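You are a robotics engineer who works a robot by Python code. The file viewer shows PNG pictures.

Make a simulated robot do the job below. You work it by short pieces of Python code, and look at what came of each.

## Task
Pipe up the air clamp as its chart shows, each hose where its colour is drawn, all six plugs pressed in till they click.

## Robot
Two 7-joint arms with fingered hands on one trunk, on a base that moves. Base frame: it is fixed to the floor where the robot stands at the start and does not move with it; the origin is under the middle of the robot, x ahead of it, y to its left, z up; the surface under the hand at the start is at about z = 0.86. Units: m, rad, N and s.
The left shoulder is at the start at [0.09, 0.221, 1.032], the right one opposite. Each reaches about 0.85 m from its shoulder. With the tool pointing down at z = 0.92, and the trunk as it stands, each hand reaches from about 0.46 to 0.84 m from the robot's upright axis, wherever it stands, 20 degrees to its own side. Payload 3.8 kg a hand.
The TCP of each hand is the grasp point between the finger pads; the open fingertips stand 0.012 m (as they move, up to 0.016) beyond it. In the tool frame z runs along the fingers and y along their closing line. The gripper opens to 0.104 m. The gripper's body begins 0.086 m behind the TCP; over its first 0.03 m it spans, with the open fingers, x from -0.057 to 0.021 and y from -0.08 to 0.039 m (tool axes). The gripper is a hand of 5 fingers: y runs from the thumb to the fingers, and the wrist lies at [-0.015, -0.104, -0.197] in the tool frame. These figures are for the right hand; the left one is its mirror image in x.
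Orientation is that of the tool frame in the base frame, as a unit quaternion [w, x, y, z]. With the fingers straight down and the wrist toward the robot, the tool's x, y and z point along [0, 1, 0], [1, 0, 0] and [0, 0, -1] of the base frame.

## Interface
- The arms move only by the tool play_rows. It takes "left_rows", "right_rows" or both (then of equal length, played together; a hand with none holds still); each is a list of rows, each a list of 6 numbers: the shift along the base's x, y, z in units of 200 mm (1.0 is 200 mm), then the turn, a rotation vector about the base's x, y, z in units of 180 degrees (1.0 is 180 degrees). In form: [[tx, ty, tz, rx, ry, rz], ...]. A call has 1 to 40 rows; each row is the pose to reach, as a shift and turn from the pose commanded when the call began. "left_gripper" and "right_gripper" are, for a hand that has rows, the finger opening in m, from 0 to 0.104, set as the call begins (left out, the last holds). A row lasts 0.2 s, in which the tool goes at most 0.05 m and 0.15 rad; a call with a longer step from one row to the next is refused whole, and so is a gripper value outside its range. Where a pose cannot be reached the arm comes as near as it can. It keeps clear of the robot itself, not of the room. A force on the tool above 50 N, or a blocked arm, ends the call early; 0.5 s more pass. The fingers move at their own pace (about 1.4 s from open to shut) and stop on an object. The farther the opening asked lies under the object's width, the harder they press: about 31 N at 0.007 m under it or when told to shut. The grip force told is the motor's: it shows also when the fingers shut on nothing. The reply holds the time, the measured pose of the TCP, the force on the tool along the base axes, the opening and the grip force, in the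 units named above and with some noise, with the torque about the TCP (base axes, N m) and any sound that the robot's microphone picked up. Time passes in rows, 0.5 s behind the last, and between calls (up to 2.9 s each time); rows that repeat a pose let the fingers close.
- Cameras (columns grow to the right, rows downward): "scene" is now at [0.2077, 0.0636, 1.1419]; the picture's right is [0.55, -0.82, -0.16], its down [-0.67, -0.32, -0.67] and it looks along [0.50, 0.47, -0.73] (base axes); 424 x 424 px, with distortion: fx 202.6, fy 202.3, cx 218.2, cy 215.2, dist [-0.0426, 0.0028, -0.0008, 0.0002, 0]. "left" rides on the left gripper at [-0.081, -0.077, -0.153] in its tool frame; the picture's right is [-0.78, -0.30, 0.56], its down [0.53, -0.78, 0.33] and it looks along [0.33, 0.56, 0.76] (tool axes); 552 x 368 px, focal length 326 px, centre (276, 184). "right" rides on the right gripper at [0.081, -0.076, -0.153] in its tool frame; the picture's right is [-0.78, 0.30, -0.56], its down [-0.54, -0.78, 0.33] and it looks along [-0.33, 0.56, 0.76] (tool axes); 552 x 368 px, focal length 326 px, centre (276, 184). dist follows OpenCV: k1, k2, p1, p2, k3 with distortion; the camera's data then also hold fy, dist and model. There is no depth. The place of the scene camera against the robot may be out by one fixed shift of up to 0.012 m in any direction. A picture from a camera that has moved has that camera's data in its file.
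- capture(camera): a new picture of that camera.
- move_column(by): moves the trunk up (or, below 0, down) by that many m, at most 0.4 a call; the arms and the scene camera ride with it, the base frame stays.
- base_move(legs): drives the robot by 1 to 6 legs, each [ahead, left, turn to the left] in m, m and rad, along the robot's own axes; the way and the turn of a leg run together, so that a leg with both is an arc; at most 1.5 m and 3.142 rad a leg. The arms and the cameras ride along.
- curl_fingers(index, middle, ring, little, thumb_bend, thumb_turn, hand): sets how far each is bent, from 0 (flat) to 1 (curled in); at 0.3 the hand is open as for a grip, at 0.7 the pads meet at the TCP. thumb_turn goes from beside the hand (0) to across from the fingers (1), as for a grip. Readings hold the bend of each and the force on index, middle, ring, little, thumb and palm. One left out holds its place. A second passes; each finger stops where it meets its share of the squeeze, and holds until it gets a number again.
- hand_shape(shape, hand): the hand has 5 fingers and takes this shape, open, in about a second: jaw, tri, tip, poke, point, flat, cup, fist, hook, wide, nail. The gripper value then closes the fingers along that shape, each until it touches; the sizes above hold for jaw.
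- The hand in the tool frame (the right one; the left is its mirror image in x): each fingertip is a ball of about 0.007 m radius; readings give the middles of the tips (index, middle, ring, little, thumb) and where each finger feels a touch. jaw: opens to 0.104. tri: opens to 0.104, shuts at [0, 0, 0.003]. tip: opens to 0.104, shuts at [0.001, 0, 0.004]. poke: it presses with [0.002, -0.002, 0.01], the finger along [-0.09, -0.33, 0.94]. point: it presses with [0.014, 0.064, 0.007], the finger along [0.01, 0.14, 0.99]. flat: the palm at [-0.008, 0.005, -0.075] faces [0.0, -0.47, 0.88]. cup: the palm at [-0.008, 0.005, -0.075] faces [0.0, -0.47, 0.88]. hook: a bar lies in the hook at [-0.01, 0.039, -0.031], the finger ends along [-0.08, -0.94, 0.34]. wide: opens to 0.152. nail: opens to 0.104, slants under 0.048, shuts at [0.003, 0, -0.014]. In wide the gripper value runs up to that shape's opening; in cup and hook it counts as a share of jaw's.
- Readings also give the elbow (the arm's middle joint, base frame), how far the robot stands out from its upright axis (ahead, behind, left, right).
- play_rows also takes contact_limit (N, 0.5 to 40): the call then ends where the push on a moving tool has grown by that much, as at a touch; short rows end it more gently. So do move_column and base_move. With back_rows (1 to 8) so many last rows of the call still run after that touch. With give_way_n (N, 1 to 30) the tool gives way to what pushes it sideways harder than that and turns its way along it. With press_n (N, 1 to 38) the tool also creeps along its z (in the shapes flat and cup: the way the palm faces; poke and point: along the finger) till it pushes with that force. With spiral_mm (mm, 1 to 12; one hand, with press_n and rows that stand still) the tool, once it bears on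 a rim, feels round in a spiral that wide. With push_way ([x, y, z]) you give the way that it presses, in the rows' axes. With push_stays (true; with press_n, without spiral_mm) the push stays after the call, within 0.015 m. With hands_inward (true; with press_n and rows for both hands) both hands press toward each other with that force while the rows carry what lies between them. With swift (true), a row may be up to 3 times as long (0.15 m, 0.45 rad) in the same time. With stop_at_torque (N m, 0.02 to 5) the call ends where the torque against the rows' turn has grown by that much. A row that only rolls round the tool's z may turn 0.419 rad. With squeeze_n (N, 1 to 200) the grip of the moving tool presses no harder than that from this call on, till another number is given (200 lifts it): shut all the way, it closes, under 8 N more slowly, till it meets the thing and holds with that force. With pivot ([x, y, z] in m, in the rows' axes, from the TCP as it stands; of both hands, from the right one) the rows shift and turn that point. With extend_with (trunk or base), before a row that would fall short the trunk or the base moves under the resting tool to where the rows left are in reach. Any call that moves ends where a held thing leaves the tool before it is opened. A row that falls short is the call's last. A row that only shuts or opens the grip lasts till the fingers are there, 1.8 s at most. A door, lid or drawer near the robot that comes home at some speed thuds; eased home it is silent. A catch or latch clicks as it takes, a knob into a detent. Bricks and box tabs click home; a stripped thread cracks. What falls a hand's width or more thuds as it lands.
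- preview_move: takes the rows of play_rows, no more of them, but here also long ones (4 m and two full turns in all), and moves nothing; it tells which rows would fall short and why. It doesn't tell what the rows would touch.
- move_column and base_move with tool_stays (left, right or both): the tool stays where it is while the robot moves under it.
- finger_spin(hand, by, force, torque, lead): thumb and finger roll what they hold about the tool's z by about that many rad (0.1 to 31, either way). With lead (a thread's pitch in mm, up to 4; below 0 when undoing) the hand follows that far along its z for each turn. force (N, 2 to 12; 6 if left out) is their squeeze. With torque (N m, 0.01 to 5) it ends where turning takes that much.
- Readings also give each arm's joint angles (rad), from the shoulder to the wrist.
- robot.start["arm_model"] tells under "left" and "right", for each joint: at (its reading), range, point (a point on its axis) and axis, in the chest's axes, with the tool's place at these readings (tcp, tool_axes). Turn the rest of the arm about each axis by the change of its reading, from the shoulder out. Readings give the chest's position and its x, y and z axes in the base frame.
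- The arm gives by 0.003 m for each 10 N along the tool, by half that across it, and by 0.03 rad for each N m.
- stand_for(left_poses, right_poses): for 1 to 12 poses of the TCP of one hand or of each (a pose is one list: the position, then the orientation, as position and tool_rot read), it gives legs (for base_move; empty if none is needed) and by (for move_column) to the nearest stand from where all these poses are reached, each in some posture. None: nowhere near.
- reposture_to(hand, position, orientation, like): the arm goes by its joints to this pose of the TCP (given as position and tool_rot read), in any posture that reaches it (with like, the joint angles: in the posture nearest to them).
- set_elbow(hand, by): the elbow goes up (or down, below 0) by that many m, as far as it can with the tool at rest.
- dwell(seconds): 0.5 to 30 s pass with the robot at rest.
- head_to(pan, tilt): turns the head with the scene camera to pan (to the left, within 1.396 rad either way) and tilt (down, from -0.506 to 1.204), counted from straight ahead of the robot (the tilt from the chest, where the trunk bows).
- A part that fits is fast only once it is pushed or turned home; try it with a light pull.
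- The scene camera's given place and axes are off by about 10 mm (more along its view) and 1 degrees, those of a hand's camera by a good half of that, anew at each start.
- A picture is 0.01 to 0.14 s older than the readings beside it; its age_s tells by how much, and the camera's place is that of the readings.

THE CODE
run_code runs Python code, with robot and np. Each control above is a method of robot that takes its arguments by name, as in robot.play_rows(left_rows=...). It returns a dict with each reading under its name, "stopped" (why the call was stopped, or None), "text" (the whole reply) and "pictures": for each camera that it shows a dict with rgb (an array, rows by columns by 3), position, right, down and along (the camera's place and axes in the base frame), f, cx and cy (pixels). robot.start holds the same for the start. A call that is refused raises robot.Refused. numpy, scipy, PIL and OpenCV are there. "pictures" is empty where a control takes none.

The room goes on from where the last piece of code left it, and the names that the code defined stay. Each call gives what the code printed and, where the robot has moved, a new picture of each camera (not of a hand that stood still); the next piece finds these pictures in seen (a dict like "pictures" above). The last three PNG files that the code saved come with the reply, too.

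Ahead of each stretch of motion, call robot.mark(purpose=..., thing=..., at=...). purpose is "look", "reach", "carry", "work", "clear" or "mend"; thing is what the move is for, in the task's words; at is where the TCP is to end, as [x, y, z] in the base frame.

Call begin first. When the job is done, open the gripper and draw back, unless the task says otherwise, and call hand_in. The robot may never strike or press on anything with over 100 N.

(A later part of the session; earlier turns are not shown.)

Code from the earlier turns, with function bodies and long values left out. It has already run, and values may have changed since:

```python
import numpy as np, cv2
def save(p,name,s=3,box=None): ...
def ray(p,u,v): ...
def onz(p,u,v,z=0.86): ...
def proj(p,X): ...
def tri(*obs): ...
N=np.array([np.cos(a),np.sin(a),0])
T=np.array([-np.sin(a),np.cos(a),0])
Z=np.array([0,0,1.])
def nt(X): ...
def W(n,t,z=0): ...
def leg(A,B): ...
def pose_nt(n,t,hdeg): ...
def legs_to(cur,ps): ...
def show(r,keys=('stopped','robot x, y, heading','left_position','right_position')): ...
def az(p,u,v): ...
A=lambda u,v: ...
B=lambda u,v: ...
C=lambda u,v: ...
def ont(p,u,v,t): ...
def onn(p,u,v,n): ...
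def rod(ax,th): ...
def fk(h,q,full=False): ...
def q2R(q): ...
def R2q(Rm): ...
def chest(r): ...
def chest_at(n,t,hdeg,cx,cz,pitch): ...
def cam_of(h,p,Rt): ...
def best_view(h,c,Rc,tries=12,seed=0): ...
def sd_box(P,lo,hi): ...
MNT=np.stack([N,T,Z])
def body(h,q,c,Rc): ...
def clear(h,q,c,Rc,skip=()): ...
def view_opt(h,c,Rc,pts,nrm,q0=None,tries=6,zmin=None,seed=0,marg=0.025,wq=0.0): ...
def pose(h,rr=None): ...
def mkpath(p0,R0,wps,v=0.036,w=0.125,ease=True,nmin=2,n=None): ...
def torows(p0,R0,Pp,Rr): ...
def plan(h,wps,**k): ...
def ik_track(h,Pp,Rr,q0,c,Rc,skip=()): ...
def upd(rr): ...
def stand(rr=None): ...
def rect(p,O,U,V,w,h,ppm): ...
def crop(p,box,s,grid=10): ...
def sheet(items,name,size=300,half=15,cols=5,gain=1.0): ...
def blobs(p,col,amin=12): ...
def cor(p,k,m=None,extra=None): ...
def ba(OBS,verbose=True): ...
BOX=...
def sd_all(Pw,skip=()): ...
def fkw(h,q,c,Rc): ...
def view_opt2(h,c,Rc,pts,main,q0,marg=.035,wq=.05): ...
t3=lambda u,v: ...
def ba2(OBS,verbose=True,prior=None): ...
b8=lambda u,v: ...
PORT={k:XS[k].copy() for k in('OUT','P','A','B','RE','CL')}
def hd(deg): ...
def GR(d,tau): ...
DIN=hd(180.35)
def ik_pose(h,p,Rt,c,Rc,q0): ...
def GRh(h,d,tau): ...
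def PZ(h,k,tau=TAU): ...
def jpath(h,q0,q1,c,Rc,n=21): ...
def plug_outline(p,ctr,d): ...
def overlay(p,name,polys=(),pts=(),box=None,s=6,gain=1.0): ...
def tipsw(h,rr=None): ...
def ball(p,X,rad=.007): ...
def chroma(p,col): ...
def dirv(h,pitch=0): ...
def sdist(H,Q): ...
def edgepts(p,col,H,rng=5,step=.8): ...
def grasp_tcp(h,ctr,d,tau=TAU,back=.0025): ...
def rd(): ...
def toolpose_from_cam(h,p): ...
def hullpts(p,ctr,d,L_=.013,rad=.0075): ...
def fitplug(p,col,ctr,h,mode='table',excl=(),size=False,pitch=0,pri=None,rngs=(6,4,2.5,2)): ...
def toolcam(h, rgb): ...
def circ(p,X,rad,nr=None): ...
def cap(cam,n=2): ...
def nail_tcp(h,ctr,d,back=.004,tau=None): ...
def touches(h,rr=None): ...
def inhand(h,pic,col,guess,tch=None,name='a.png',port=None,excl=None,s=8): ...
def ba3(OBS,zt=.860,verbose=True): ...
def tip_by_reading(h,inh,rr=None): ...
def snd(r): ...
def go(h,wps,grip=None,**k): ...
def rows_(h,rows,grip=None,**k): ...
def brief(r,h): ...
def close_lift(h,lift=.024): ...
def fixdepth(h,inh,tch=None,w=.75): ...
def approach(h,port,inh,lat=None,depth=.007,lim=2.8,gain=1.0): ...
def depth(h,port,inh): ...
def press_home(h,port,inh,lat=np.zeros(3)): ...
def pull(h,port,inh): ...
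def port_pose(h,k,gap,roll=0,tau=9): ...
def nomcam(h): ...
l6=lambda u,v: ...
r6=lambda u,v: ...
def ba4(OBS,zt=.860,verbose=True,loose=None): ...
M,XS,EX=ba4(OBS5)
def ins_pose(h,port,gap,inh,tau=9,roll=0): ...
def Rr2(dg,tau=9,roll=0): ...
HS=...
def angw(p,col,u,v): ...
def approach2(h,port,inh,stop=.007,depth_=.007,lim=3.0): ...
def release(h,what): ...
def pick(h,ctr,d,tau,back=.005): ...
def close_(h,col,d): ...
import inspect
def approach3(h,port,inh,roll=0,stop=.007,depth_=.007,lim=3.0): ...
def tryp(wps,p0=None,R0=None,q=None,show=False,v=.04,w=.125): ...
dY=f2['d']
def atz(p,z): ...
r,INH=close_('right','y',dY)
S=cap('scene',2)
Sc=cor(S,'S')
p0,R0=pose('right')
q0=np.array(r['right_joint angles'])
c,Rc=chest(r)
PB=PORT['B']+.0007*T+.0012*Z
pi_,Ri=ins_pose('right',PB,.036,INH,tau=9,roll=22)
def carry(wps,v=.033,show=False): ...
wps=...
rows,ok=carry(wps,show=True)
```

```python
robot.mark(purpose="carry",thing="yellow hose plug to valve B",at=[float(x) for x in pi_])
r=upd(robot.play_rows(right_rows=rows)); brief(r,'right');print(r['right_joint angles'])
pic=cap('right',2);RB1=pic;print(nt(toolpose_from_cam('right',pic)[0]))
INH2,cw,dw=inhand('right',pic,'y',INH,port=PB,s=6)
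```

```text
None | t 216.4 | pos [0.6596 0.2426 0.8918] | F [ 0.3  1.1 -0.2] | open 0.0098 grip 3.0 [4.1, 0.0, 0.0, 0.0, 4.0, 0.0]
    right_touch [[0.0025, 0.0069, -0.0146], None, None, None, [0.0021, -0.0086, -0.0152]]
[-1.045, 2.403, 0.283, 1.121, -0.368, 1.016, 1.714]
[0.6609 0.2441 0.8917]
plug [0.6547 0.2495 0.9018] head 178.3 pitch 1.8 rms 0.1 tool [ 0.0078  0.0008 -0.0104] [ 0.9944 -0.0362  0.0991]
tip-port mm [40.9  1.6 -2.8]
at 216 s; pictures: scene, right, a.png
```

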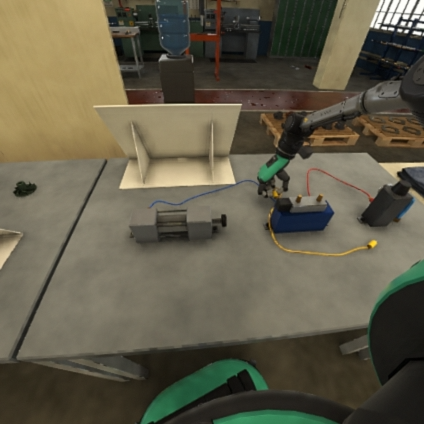

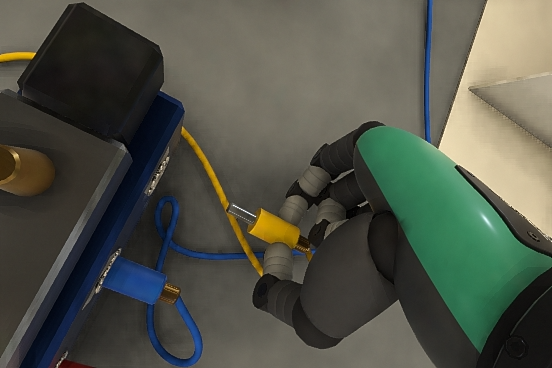

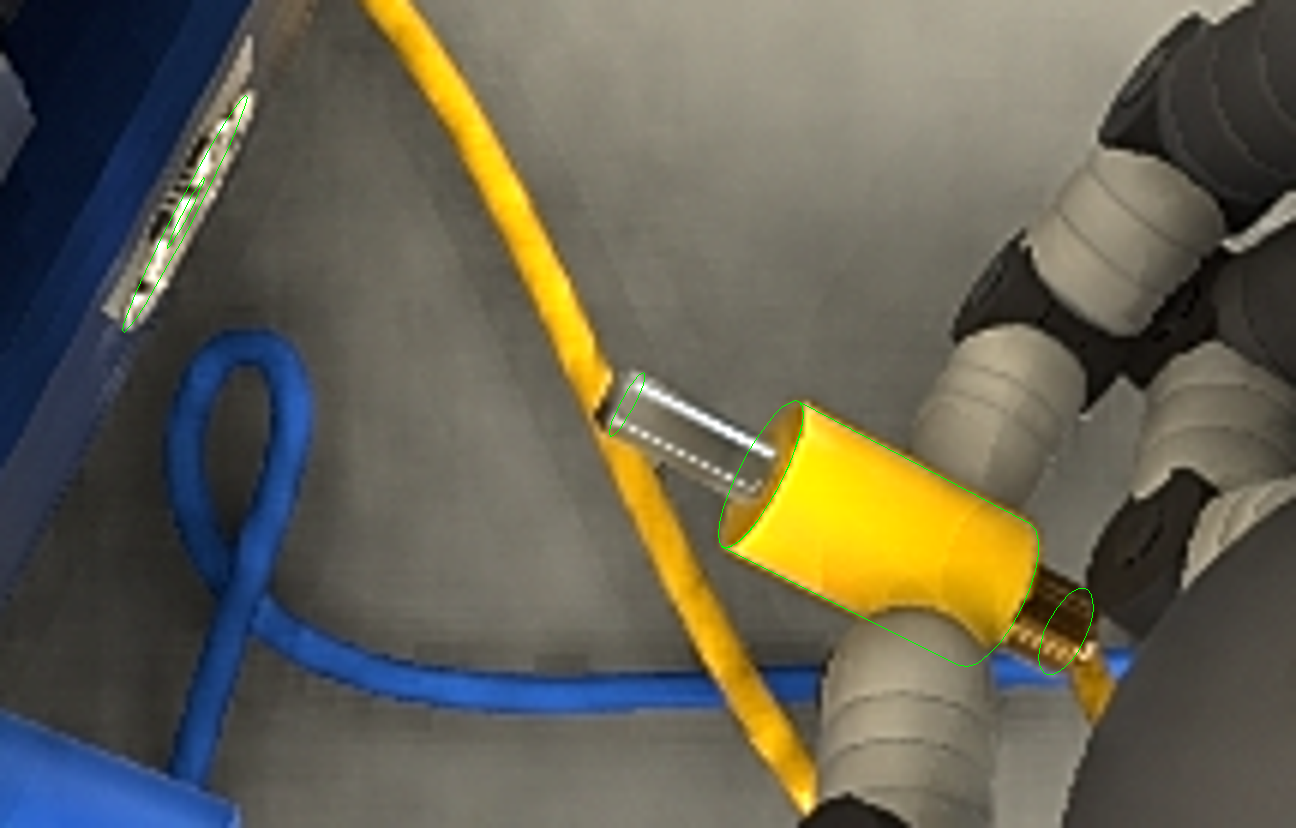

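```python
pc=cor(pic,'R');print(nt(pc['position']))
PA=PB-.05*T
overlay(pc,'a.png',[circ(pc,PB,.0115),circ(pc,PA,.0115),hullpts(pc,PA+.013*N+.0002*N,DIN)],box=(70,135,200,320),s=7,gain=1.4)
fA=fitplug(pc,'b',PA+.013*N,180,mode='free',excl=[np.array([152,308,8]),np.array([160,268,8])]);print(nt(fA['ctr']),fA['h'],fA['pitch'],fA['rms'])
print('fixed',fixdepth('right',INH2))
```

```text
[0.5992 0.2355 1.0779]
[0.5996 0.1987 0.9028] 177.8171061486986 9.123213913891579 0.11202324703973483
fixed (array([ 0.0092, -0.0008, -0.0134]), array([ 0.9944, -0.0362,  0.0991]))
at 216 s; pictures: a.png
```

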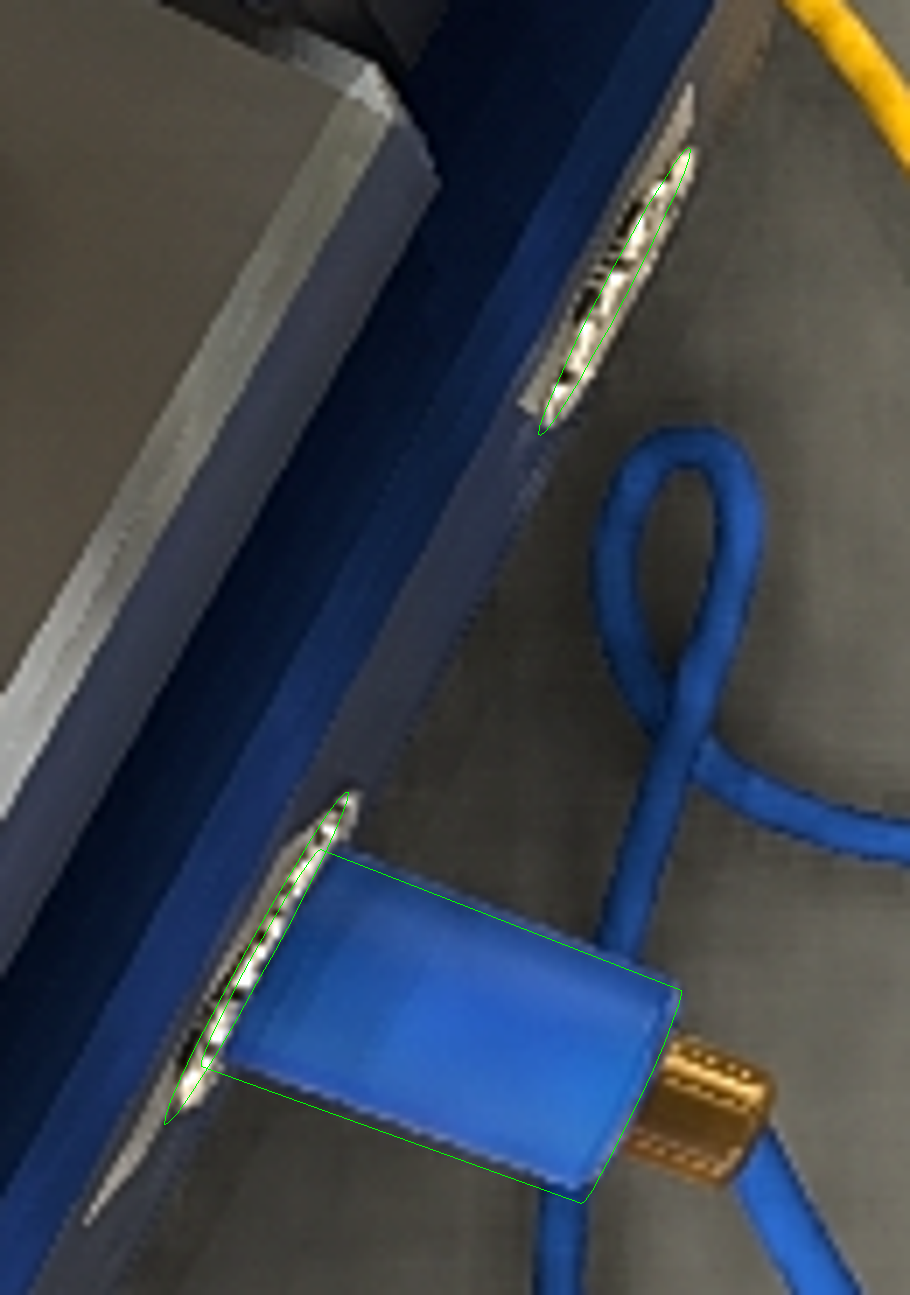

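```python
def settled(h='right'):
    p=cap(h,2);return toolpose_from_cam(h,p),p
def approach4(port,inh,roll=0,stop=.008,depth_=.006,lim=2.5):
    h='right';(p0,R0),_=settled()
    pa,Ra=ins_pose(h,port,stop,inh,tau=9,roll=roll)
    Pp,Rr=mkpath(p0,R0,[(pa,Ra)],v=.010,w=.05)
    rr=upd(robot.play_rows(right_rows=torows(p0,R0,Pp,Rr)));brief(rr,h)
    (p,Rt),pic=settled();e=port-(p+Rt@(inh[0]+.027*inh[1]));gap=e@DIN;lat=e-gap*DIN;print('gap',gap,'lat',nt(lat)*1000,'dir',nt(Rt@inh[1]))
    steps=[.001,.003]+list(np.arange(.005,gap+depth_+1e-4,.00125))
    rr=rows_(h,[lat*.8+DIN*s for s in steps],contact_limit=lim)
    (p,Rt),pic=settled();print('TCP',nt(p),'tip-port',nt(p+Rt@(inh[0]+.027*inh[1])-port)*1000);return rr,pic
INH=fixdepth('right',INH2,w=.83);print(INH)
PB=W(nt(PB)[0],nt(PB)[1]+.0002,.9048)
robot.mark(purpose="work",thing="yellow hose plug into valve B",at=[float(x) for x in ins_pose('right',PB,-.014,INH,roll=22)[0]])
r,pic=approach4(PB,INH,roll=22)
INH2,cw,dw=inhand('right',pic,'y',INH,port=PB,s=7)
```

```text
(array([ 0.0094, -0.0009, -0.0137]), array([ 0.9944, -0.0362,  0.0991]))
None | t 218.3 | pos [0.6264 0.245  0.8905] | F [-0.2 -0.6 -0.9] | open 0.0098 grip 2.7 [4.1, 0.0, 0.0, 0.0, 4.0, 0.1]
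    right_touch [[0.0035, 0.0072, -0.0141], None, None, None, [0.0031, -0.0081, -0.0148]]
gap 0.004190352021563208 lat [ 0.005  -0.8189  0.2372] dir [-0.9999 -0.0064 -0.0046]
stopped in row 6 (right hand): the force on the tool changed by as much as was asked; the commanded pose now lies on the row's line, as far along as the tool got | t 220.0 | pos [0.6216 0.2427 0.8901] | F [ 1.4 -0.9 -0.2] | open 0.0099 grip 2.5 [4.0, 0.0, 0.1, 0.0, 4.0, 0.0]
    right_touch [[0.0024, 0.0068, -0.0141], None, None, None, [0.0029, -0.0083, -0.0144]]
TCP [0.6206 0.2451 0.89  ] tip-port [-1.2962  0.9502 -1.1546]
plug [0.6139 0.25   0.9009] head 181.9 pitch 1.4 rms 0.06 tool [ 0.0078  0.0002 -0.0113] [ 0.9938 -0.0701  0.0861]
tip-port mm [ 0.1  0.3 -3.2]
at 220 s; pictures: scene, right, a.png
```

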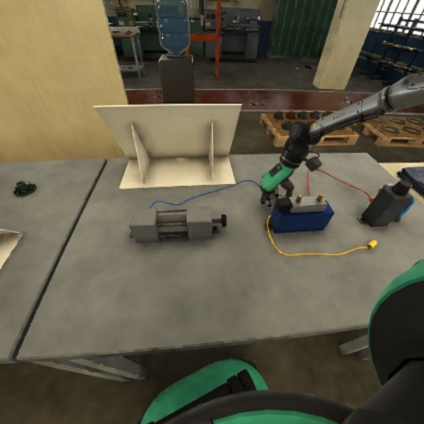

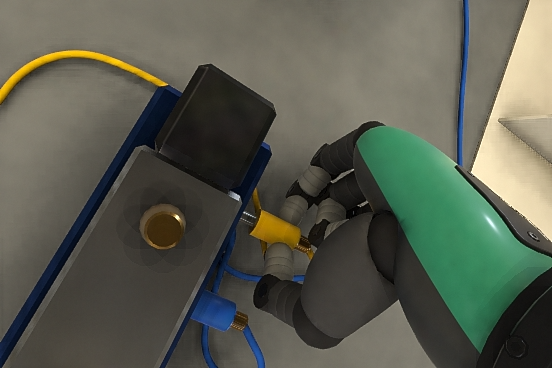

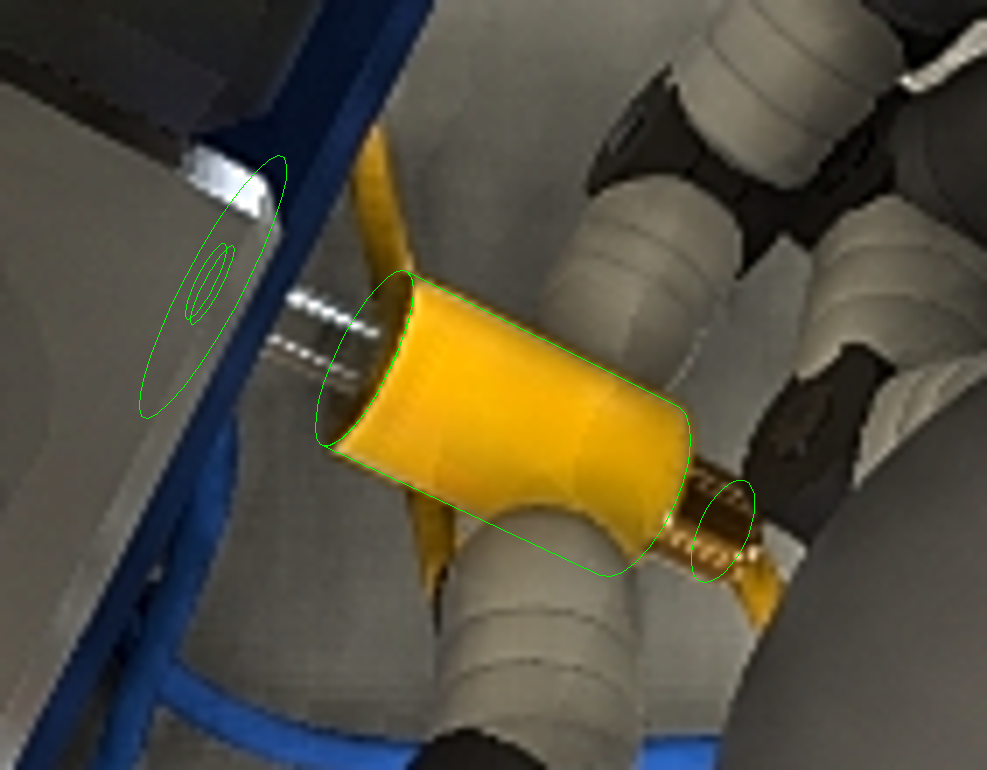

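```python
r=upd(robot.dwell(seconds=.6));brief(r,'right');print('F nt',MNT@np.array(r['right_mean force']),'torque',MNT@np.array(r['right_torque']))
INH3=fixdepth('right',INH2,w=.83);(p,Rt),pic=settled();print(INH3,nt(p),nt(p+Rt@(INH3[0]+.027*INH3[1])-PB)*1000)
```

```text
None | t 220.6 | pos [0.6208 0.2423 0.8898] | F [ 2.8 -0.9 -0.1] | open 0.0099 grip 4.0 [4.0, 0.0, 0.0, 0.0, 3.9, 0.0]
    right_mean force [1.48, 1.04, 0.05]
    right_touch [[0.0035, 0.0069, -0.0136], None, None, None, [0.0024, -0.0087, -0.015]]
F nt [1.7687 0.379  0.05  ] torque [ 0.005  0.063 -0.01 ]
(array([ 0.0089, -0.001 , -0.0134]), array([ 0.9938, -0.0701,  0.0861])) [0.6206 0.2441 0.8891] [-0.8835 -0.9099 -1.6862]
at 221 s; pictures: scene
```

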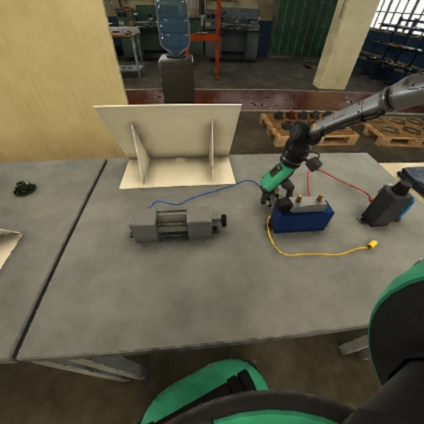

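```python
def fitA(pic):
    pc=cor(pic,'R')
    f=fitplug(pc,'b',PA+.013*N,180,mode='free',pri=lambda c,d:np.r_[(c[2]-.9046)/.0001,d[2]/.002,(d@T)/.002],excl=[np.r_[proj(pc,PA+.03*N-.012*T)[0],9],np.r_[proj(pc,PA)[0],14]])
    return pc,f
for pp_ in(RB1,pic):
    pc,fA=fitA(pp_);print(nt(fA['ctr']),fA['rms'],len(fA['Q']))
INH2,cw,dw=inhand('right',pic,'y',INH,port=PB,s=7)
INH3=fixdepth('right',INH2,w=.83);p,Rt=toolpose_from_cam('right',pic);print('tip',nt(p+Rt@(INH3[0]+.027*INH3[1])))
overlay(pc,'b.png',[hullpts(pc,fA['ctr'],fA['d'])],box=(170,270,270,350),s=8,gain=1.3)
```

```text
[0.6001 0.199  0.9046] 0.0827358584155418 188
[0.5982 0.1998 0.9046] 0.23855765243801402 125
plug [0.6144 0.2494 0.8989] head 181.0 pitch 1.8 rms 0.08 tool [ 0.0072  0.001  -0.0104] [ 0.9958 -0.0576  0.0709]
tip-port mm [ 0.6  0.1 -5.1]
tip [0.5862 0.2486 0.9032]
at 221 s; pictures: a.png, b.png
```

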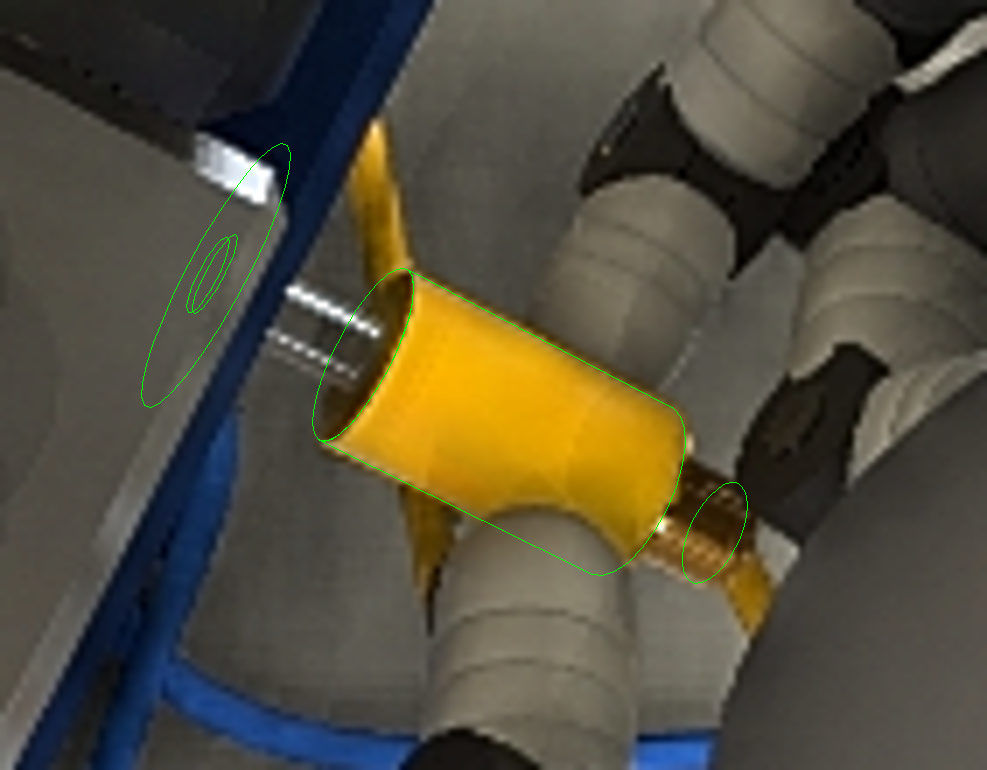

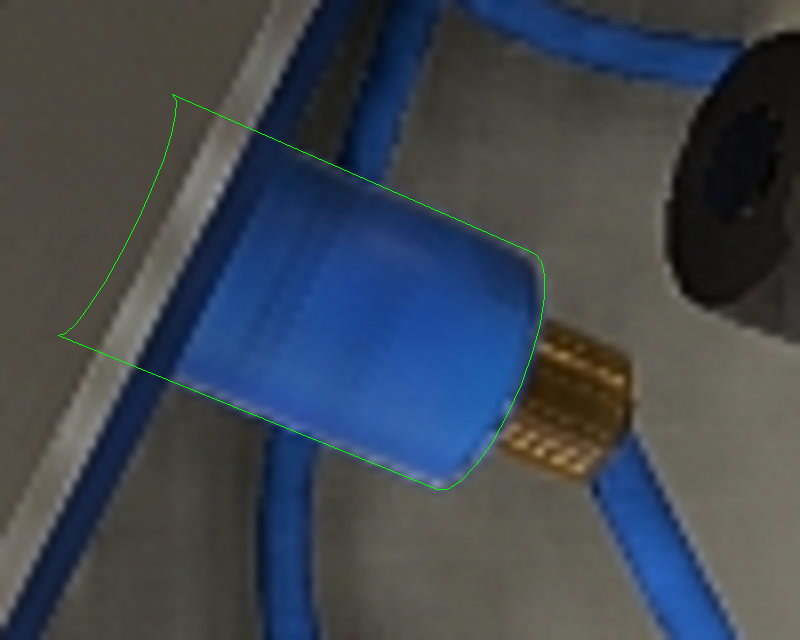

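```python
INH=INH3
robot.mark(purpose="work",thing="yellow hose plug into valve B",at=[float(x) for x in pose('right')[0]+DIN*.005])
sh=.0008*T+.0017*Z
r=rows_('right',[-DIN*.0015+sh*.5,-DIN*.0015+sh]+[DIN*s+sh for s in np.arange(-.0005,.0066,.001)],contact_limit=2.5)
(p,Rt),pic=settled();print(nt(p),'tip-port',nt(p+Rt@(INH[0]+.027*INH[1])-PB)*1000)
INH2,cw,dw=inhand('right',pic,'y',INH,port=PB,s=7)
```

```text
stopped in row 10 (right hand): the force on the tool changed by as much as was asked; the commanded pose now lies on the row's line, as far along as the tool got | t 223.3 | pos [0.6169 0.2446 0.8922] | F [ 2.6 -0.1 -0.3] | open 0.0095 grip 3.9 [3.9, 0.0, 0.0, 0.0, 3.7, 0.1]
    right_touch [[0.0032, 0.0069, -0.0131], None, None, None, [0.0024, -0.0082, -0.0146]]
[0.6155 0.2467 0.8938] tip-port [-5.7278  2.3371  3.0727]
plug [0.6092 0.2512 0.9043] head 182.2 pitch 1.3 rms 0.12 tool [ 0.0073  0.     -0.0108] [ 0.9933 -0.0754  0.0866]
tip-port mm [-4.7  1.3  0.1]
at 223 s; pictures: scene, right, a.png
```

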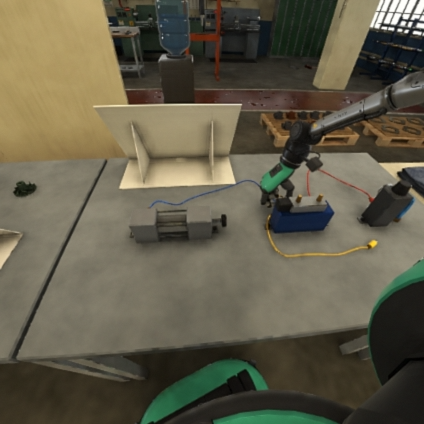

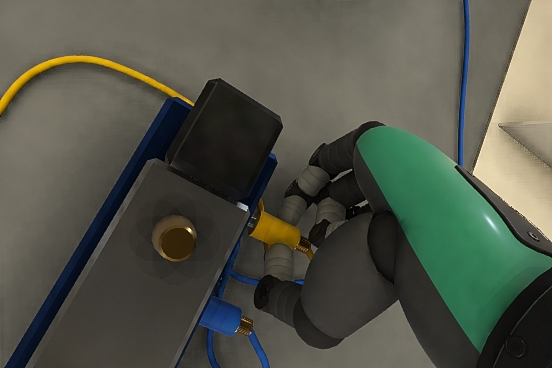

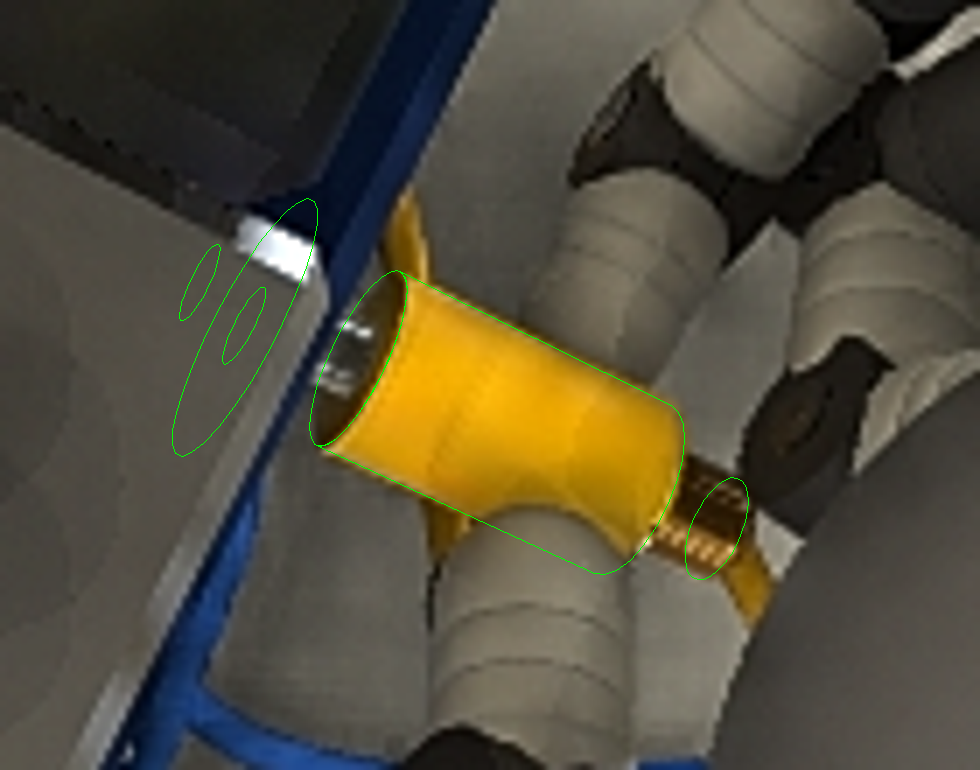

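```python
INH=fixdepth('right',INH2,w=.83)
def press_home2(port,inh,lat=np.zeros(3)):
    h='right';d0=depth(h,port,inh)
    rr=rows_(h,[lat+DIN*.001*i for i in range(1,6)],grip=0,squeeze_n=16,press_n=8,push_way=list(DIN));d1=depth(h,port,inh);print('depth',d0,d1)
    if 'heard' not in rr:
        if d1<6.5: return rr,False
        rr=rows_(h,[np.zeros(3)]*11,grip=0,squeeze_n=24,press_n=20,push_way=list(DIN));print('depth',depth(h,port,inh),rr[h+'_torque'])
    return rr,'heard' in rr
robot.mark(purpose="work",thing="yellow hose plug into valve B",at=[float(x) for x in pose('right')[0]+DIN*.010])
r,ok=press_home2(PB,INH,lat=-.0006*Z-.0006*T)
print(ok,r.get('heard'))
```

```text
None | t 224.7 | pos [0.6116 0.2435 0.8919] | F [ 6.5  0.3 -1.1] | open 0.0088 grip 15.8 [14.5, 0.0, 0.0, 0.0, 13.7, 0.0]
    right_touch [[0.0033, 0.0074, -0.0136], None, None, None, [0.0023, -0.0079, -0.0151]]
depth 4.106148544434418 9.49809852513227
None | t 227.2 | pos [0.6026 0.2439 0.8928] | F [19.3 -0.7 -2. ] | open 0.0071 grip 23.7 [20.4, 0.1, 0.1, 0.0, 20.1, 0.0]
    right_mean force [13.44, 5.85, -1.86]
    right_touch [[0.0027, 0.0066, -0.013], None, None, None, [-0.0001, -0.007, -0.0145]]
    heard snap
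depth 18.459863008879307 [-0.09, 0.23, -0.18]
True snap
at 227 s; pictures: scene, right, left
```

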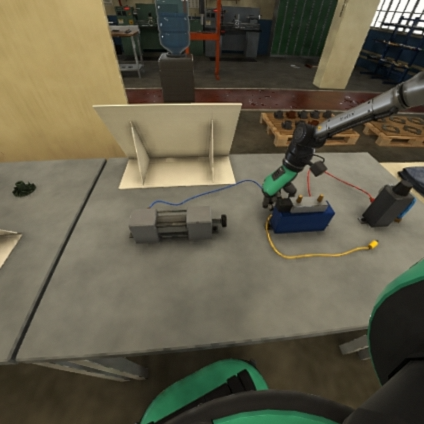

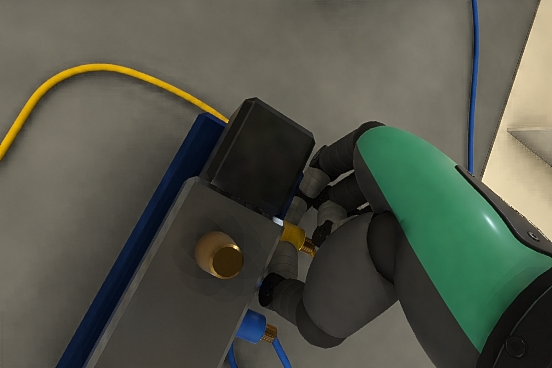

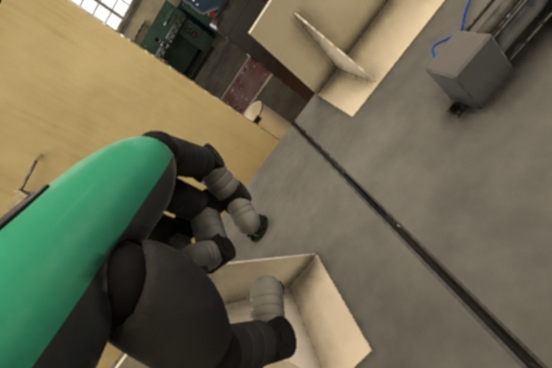

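```python
r=pull('right',PB,INH)
if depth('right',PB,INH)>12 and (MNT@np.array(r['right_mean force']))[0]<-3:
    r=release('right',"yellow hose plug in valve B")
    S=cap('scene',3);Sc=cor(S,'S')
    overlay(Sc,'a.png',[hullpts(Sc,XS['y1'],dY)],box=(340,215,400,275),s=14,gain=1.1)
```

```text
None | t 228.8 | pos [0.6066 0.2436 0.8912] | F [-7.2 -1.   0.4] | open 0.0071 grip 23.8 [21.8, 0.1, 0.1, 0.0, 22.5, 0.0]
    right_mean force [-6.36, -3.25, -0.16]
    right_touch [[0.0027, 0.0072, -0.0129], None, None, None, [0.0035, -0.0083, -0.0159]]
pull depth 14.435376127667427 mean F [-7.1243 -0.5066 -0.16  ]
None | t 231.5 | pos [0.6088 0.2447 0.8923] | F [0.1 0.6 0.1] | open 0.023 grip 0.0 [0.0, 0.0, 0.0, 0.0, 0.0, 0.0]
    right_mean force [-0.03, -0.25, -0.3]
at 231 s; pictures: scene, right, left, a.png
```

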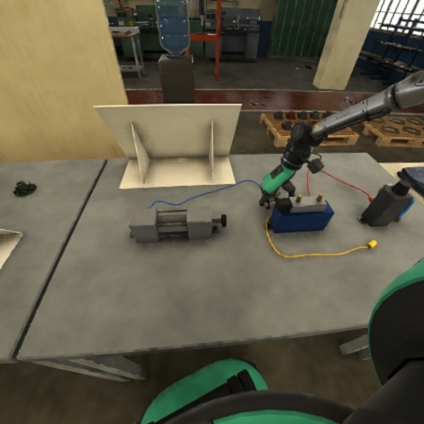

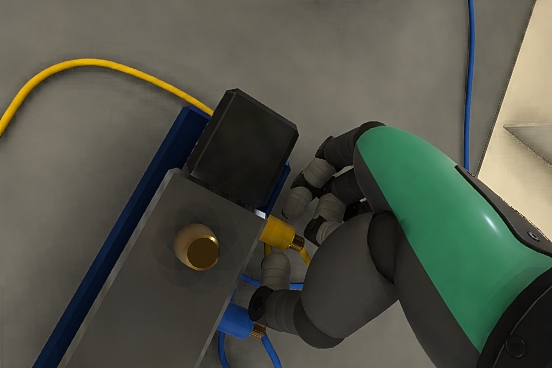

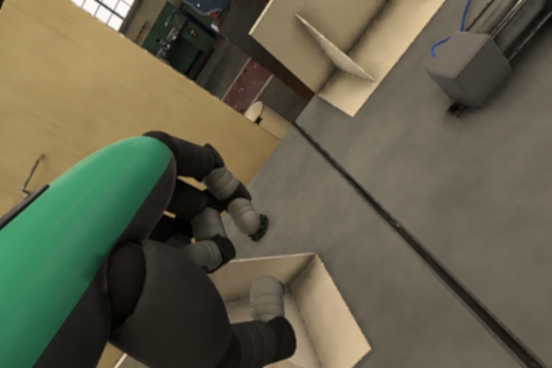

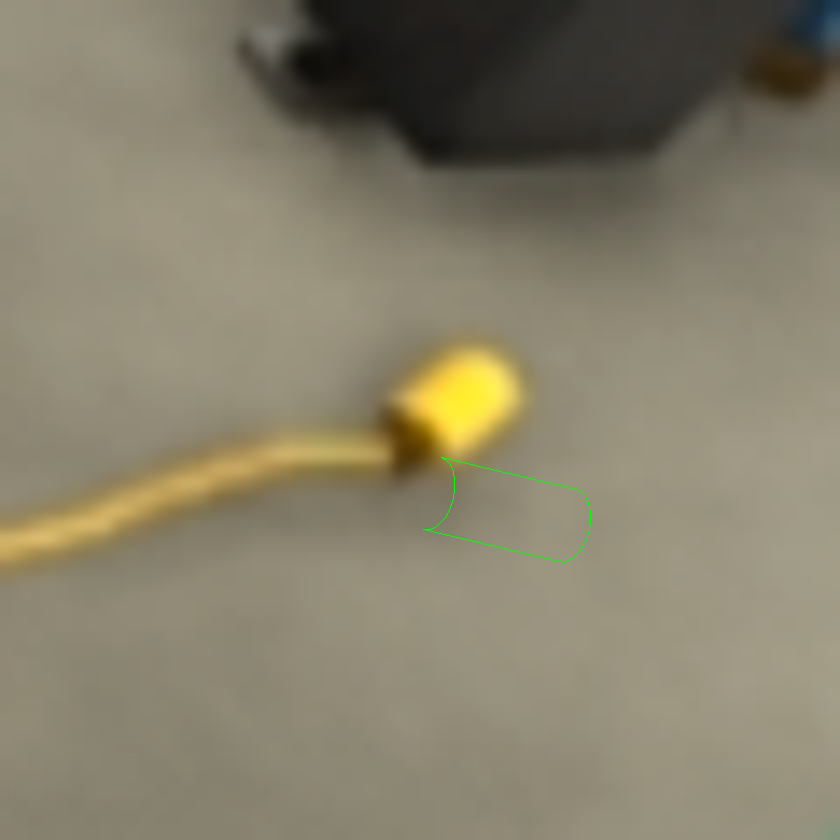

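```python
g=onz(Sc,372.6,243.3,.8673);rear=onz(Sc,368.7,246.6,.8673);print(nt(g),nt(rear),np.degrees(np.arctan2((g-rear)@T,(g-rear)@N)))
fy=fitplug(Sc,'y',g,-20,rngs=(3,2,1.5));print(nt(fy['ctr']),fy['h'],fy['rms'])
overlay(Sc,'a.png',[hullpts(Sc,fy['ctr'],fy['d']),circ(Sc,fy['ctr']+.027*fy['d'],.0032,fy['d']),circ(Sc,fy['ctr']-.0215*fy['d'],.0045,fy['d'])],box=(355,225,395,265),s=20,gain=1.0)
p0,R0=pose('right');q0=np.array(r['right_joint angles']);c,Rc=chest(r)
pg,Rg=nail_tcp('right',fy['ctr'],fy['d'],tau=9,back=.005);print(nt(pg))
BOX['plugB']=([.587,.241,.897],[.623,.256,.912])
p1=p0+.008*N-.028*R0[:,2]
hY=fy['h']
wps=[(p1,R0),(W(.625,.22,.99),Rr2(175,roll=15)),(W(.60,.14,1.04),Rr2(135,roll=5)),(W(.53,.05,1.04),Rr2(75)),(W(.47,.015,.98),Rr2(15)),(W(.46,.005,.92),Rr2(hY+3)),(pg+.032*Z,Rg)]
Pp,Rr,o=tryp(wps,show=True)
```

```text
[ 0.4698 -0.0016  0.8673] [0.4598 0.0176 0.8673] -62.60106787942445
[0.4629 0.0024 0.8673] -36.20529318302507 0.14104314254360845
[0.4593 0.005  0.8527]
[0.617 0.254 0.909] [-0.8   2.35  0.16  1.45 -0.47  0.88  1.8 ] 0.0001 0.008
[0.624 0.246 0.947] [-0.73  2.31  0.17  1.4  -0.46  1.    1.8 ] 0.0 0.028
[0.626 0.225 0.984] [-0.66  2.25  0.17  1.33 -0.43  1.14  1.78] 0.0001 0.046
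[0.623 0.21  1.   ] [-0.57  2.19  0.12  1.34 -0.44  1.15  1.83] 0.0 0.054
[0.619 0.196 1.013] [-0.45  2.14  0.04  1.38 -0.45  1.13  1.92] 0.0 0.058
[0.615 0.182 1.024] [-0.3   2.09 -0.06  1.42 -0.47  1.1   2.  ] 0.0 0.063
[0.611 0.168 1.032] [-0.15  2.07 -0.19  1.47 -0.48  1.06  2.08] 0.0 0.066
[0.606 0.155 1.038] [-0.01  2.06 -0.33  1.51 -0.47  1.    2.15] 0.0 0.07
[0.601 0.142 1.04 ] [ 0.12  2.08 -0.47  1.56 -0.44  0.94  2.2 ] 0.0 0.072
[0.595 0.129 1.04 ] [ 0.21  2.13 -0.59  1.62 -0.4   0.85  2.25] 0.0 0.073
[0.588 0.117 1.04 ] [ 0.27  2.19 -0.7   1.68 -0.36  0.76  2.3 ] 0.0 0.076
[0.58  0.105 1.04 ] [ 0.31  2.25 -0.78  1.74 -0.32  0.67  2.35] 0.0 0.08
[0.571 0.093 1.04 ] [ 0.34  2.31 -0.86  1.81 -0.28  0.58  2.4 ] 0.0 0.086
[0.562 0.082 1.04 ] [ 0.35  2.38 -0.92  1.87 -0.24  0.49  2.45] 0.0 0.094
[0.553 0.072 1.04 ] [ 0.35  2.44 -0.96  1.93 -0.19  0.4   2.5 ] 0.0001 0.094
[0.544 0.063 1.04 ] [ 0.34  2.5  -1.    1.99 -0.13  0.32  2.55] 0.0001 0.086
[0.535 0.055 1.04 ] [ 0.27  2.55 -1.03  2.04  0.16  0.24  2.4 ] 0.0192 0.074
[0.528 0.048 1.04 ] [ 0.23  2.55 -1.04  2.1   0.32  0.17  2.35] 0.0503 0.061
[0.52  0.042 1.038] [ 0.19  2.55 -1.05  2.16  0.51  0.1   2.3 ] 0.0787 0.051
[0.512 0.037 1.033] [ 0.16  2.55 -1.05  2.21  0.76  0.03  2.17] 0.0989 0.052
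[0.503 0.032 1.026] [ 0.48  2.55 -1.09  2.23  1.32 -0.33  1.51] 0.0226 0.056
[0.495 0.028 1.018] [ 0.59  2.52 -1.12  2.26  1.19 -0.51  1.67] 0.0001 0.051
[0.487 0.024 1.009] [ 0.65  2.48 -1.14  2.29  1.11 -0.64  1.81] 0.0001 0.044
[0.48  0.021 1.   ] [ 0.68  2.44 -1.16  2.31  1.06 -0.77  1.94] 0.0001 0.041
[0.474 0.018 0.991] [ 0.7   2.39 -1.17  2.31  1.03 -0.89  2.06] 0.0001 0.042
[0.471 0.016 0.982] [ 0.71  2.34 -1.17  2.31  1.03 -1.    2.17] 0.0 0.047
[0.468 0.013 0.975] [ 0.72  2.28 -1.16  2.29  1.04 -1.11  2.27] 0.0 0.051
[0.466 0.011 0.968] [ 0.72  2.23 -1.15  2.27  1.07 -1.21  2.36] 0.0 0.056
[0.465 0.009 0.962] [ 0.72  2.17 -1.14  2.24  1.1  -1.3   2.45] 0.0 0.061
[0.463 0.008 0.956] [ 0.72  2.11 -1.12  2.2   1.13 -1.39  2.54] 0.0 0.067
[0.462 0.006 0.947] [ 0.72  2.05 -1.12  2.15  1.17 -1.46  2.62] 0.0 0.073
[0.461 0.005 0.936] [ 0.71  1.99 -1.12  2.1   1.2  -1.52  2.72] 0.0 0.076
[0.46  0.005 0.922] [ 0.71  1.92 -1.12  2.03  1.23 -1.57  2.81] 0.0001 0.078
[0.46  0.005 0.898] [ 0.69  1.87 -1.15  1.99  1.22 -1.56  2.86] 0.0001 0.065
[0.459 0.005 0.885] [ 0.68  1.84 -1.17  1.96  1.21 -1.55  2.89] 0.0001 0.057
35 maxerr 0.0989 minclear 0.041 max q4 2.31 max q2 2.55 max dq 0.66
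at 231 s; pictures: a.png
```

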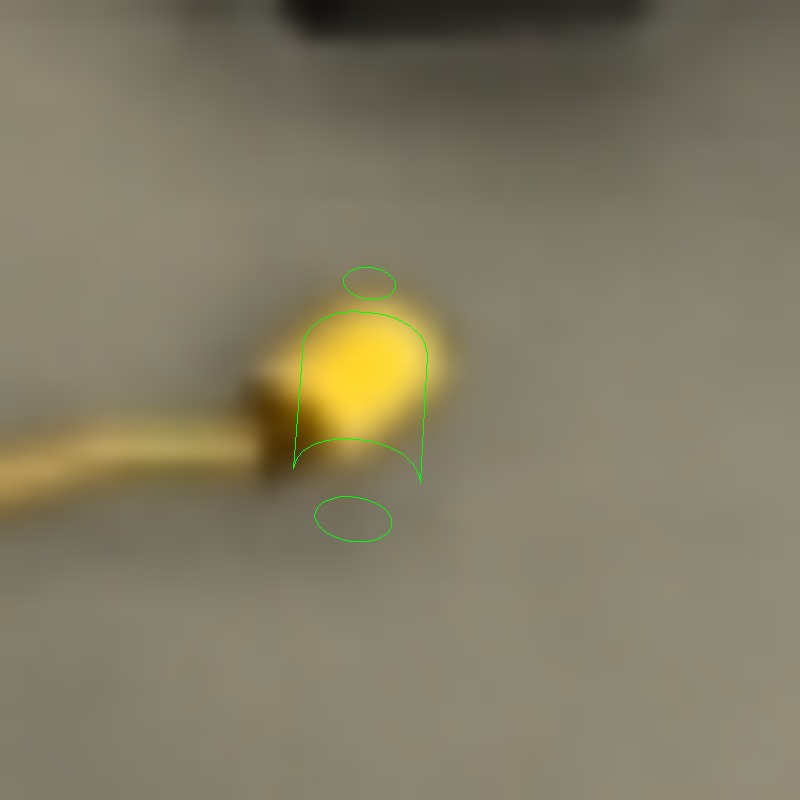

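```python
for h0 in(-55,-65,-75):
    fy=fitplug(Sc,'y',g,h0,rngs=(2,1.5,1.5));print(nt(fy['ctr']),fy['h'],fy['rms'])
def ov(f,nm): overlay(Sc,nm,[hullpts(Sc,f['ctr'],f['d']),circ(Sc,f['ctr']+.027*f['d'],.0032,f['d']),circ(Sc,f['ctr']-.0215*f['d'],.0045,f['d']),circ(Sc,f['ctr']-.013*f['d'],.0075,f['d'])],box=(355,225,395,265),s=20,gain=1.0)
ov(fy,'a.png');ov(dict(ctr=W(.468,.0005,.8673),d=hd(-62)),'b.png')
print(HS.round(3))
```

```text
[0.4656 0.0053 0.8673] -60.95253334324938 0.0972980461833217
[0.4659 0.0056 0.8673] -63.865276885930946 0.08786314447547466
[0.4664 0.0056 0.8673] -67.16338746887646 0.08592201453221572
[[ 0.003 -0.013 -0.014  0.008]
 [ 0.001 -0.041 -0.024  0.011]
 [ 0.    -0.042 -0.055  0.014]
 [ 0.    -0.04  -0.09   0.02 ]
 [ 0.003  0.013 -0.014  0.008]
 [ 0.005  0.037 -0.021  0.009]
 [ 0.008  0.05  -0.045  0.011]
 [ 0.01   0.035 -0.08   0.014]
 [-0.01   0.003 -0.035  0.01 ]
 [-0.03   0.    -0.045  0.012]
 [-0.03   0.03  -0.055  0.016]
 [-0.038  0.035 -0.08   0.02 ]
 [-0.017 -0.015 -0.11   0.04 ]
 [-0.015 -0.06  -0.15   0.04 ]
 [-0.015 -0.104 -0.197  0.045]
 [ 0.081 -0.076 -0.155  0.032]]
at 231 s; pictures: a.png, b.png
```

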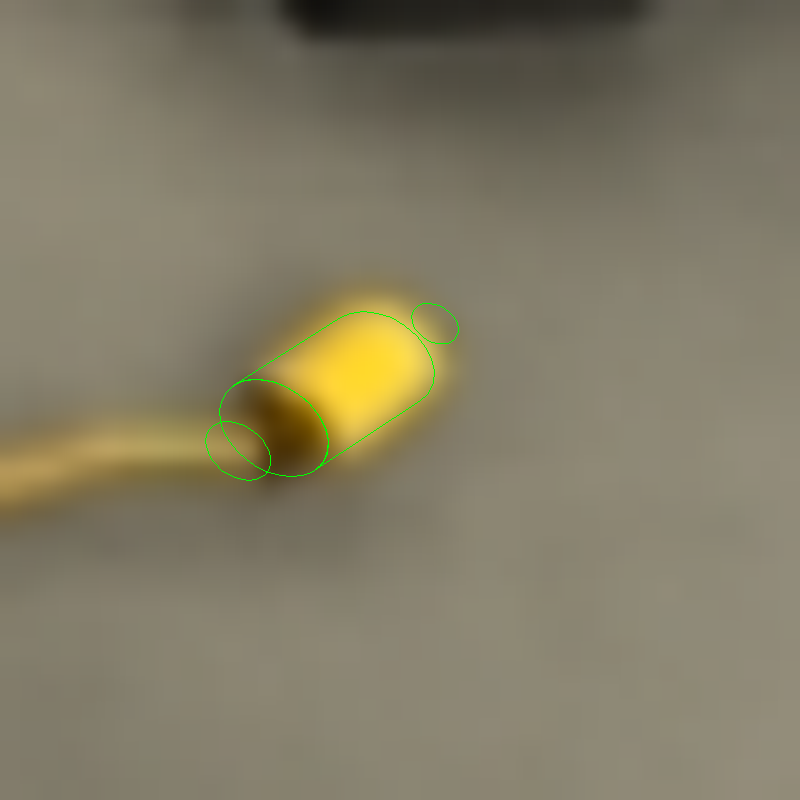

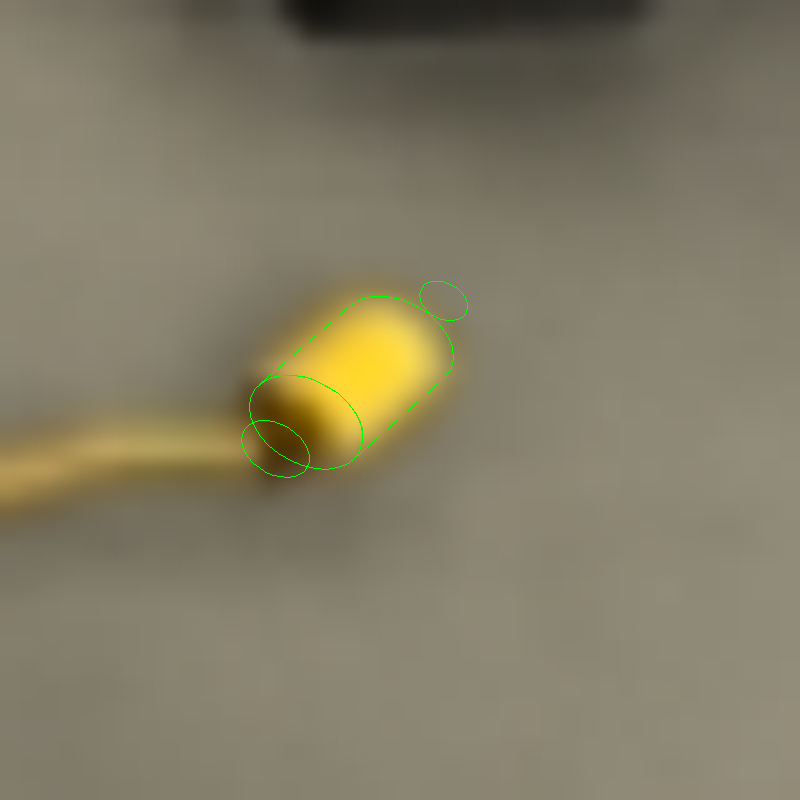

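```python
Y1=W(.4675,.0015,.8673)
def handclear(p,Rt,skip=('table',)):
    P=p+HS[:,:3]@Rt.T;return sd_all(P,skip)-HS[:,3]
for hh in(298,305,312):
  for tau in(9,14,18,24):
    pg,Rg=nail_tcp('right',Y1,hd(hh),tau=tau,back=.005);cl=handclear(pg,Rg)
    print(hh,tau,nt(pg+Rg@HS[-1,:3]).round(3),cl.min().round(3),cl.argmin(),'wrist',nt(pg+Rg@HS[-2,:3]).round(3),np.sort(cl)[1].round(3))
for tau in(9,14,18,24):
    inh=(np.array([.008,0,-.0135]),np.array([np.cos(np.radians(tau-2)),0,np.sin(np.radians(tau-2))]))
    for gap in(.036,-.016):
        pi_,Ri=ins_pose('right',PORT['RE'],gap,inh,tau=tau);cl=handclear(pi_,Ri);print(tau,gap,cl.round(3))
```

```text
298 9 [ 0.559 -0.008  1.018] 0.01 15 wrist [0.536 0.095 1.045] 0.04
298 14 [0.552 0.004 1.023] 0.022 15 wrist [0.529 0.108 1.04 ] 0.035
298 18 [0.547 0.013 1.025] 0.026 14 wrist [0.523 0.119 1.036] 0.031
298 24 [0.539 0.028 1.028] 0.016 14 wrist [0.515 0.134 1.027] 0.027
305 9 [0.559 0.003 1.018] 0.021 15 wrist [0.524 0.102 1.045] 0.042
305 14 [0.551 0.014 1.023] 0.032 15 wrist [0.515 0.115 1.04 ] 0.035
305 18 [0.545 0.023 1.025] 0.03 14 wrist [0.508 0.125 1.036] 0.037
305 24 [0.536 0.037 1.028] 0.026 14 wrist [0.498 0.139 1.027] 0.036
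312 9 [0.558 0.014 1.018] 0.03 15 wrist [0.511 0.108 1.045] 0.044
312 14 [0.549 0.024 1.023] 0.04 14 wrist [0.501 0.12  1.04 ] 0.041
312 18 [0.542 0.032 1.025] 0.038 14 wrist [0.493 0.129 1.036] 0.044
312 24 [0.531 0.045 1.028] 0.038 14 wrist [0.482 0.141 1.027] 0.045
9 0.036 [0.05  0.05  0.052 0.063 0.049 0.047 0.045 0.054 0.063 0.082 0.079 0.082
 0.066 0.058 0.054 0.087]
9 -0.016 [-0.002 -0.002  0.003  0.028 -0.003 -0.005 -0.007  0.022  0.011  0.03
  0.027  0.042  0.032  0.07   0.103  0.087]
14 0.036 [0.05  0.051 0.056 0.067 0.049 0.048 0.048 0.059 0.065 0.084 0.082 0.077
 0.058 0.046 0.038 0.091]
14 -0.016 [-0.002 -0.001  0.005  0.029 -0.003 -0.004 -0.004  0.023  0.013  0.032
  0.03   0.044  0.034  0.071  0.088  0.091]
18 0.036 [0.05  0.051 0.058 0.071 0.049 0.048 0.05  0.063 0.066 0.086 0.084 0.073
 0.052 0.037 0.026 0.095]
18 -0.016 [-0.002 -0.001  0.007  0.03  -0.003 -0.004 -0.002  0.024  0.014  0.034
  0.032  0.046  0.035  0.072  0.075  0.093]
24 0.036 [0.05  0.052 0.062 0.076 0.049 0.049 0.053 0.068 0.067 0.087 0.087 0.068
 0.044 0.025 0.009 0.101]
24 -0.016 [-0.002  0.     0.01   0.032 -0.003 -0.003  0.001  0.025  0.015  0.035
  0.035  0.049  0.038  0.074  0.058  0.096]
at 231 s; pictures: none, as the robot has not moved
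```

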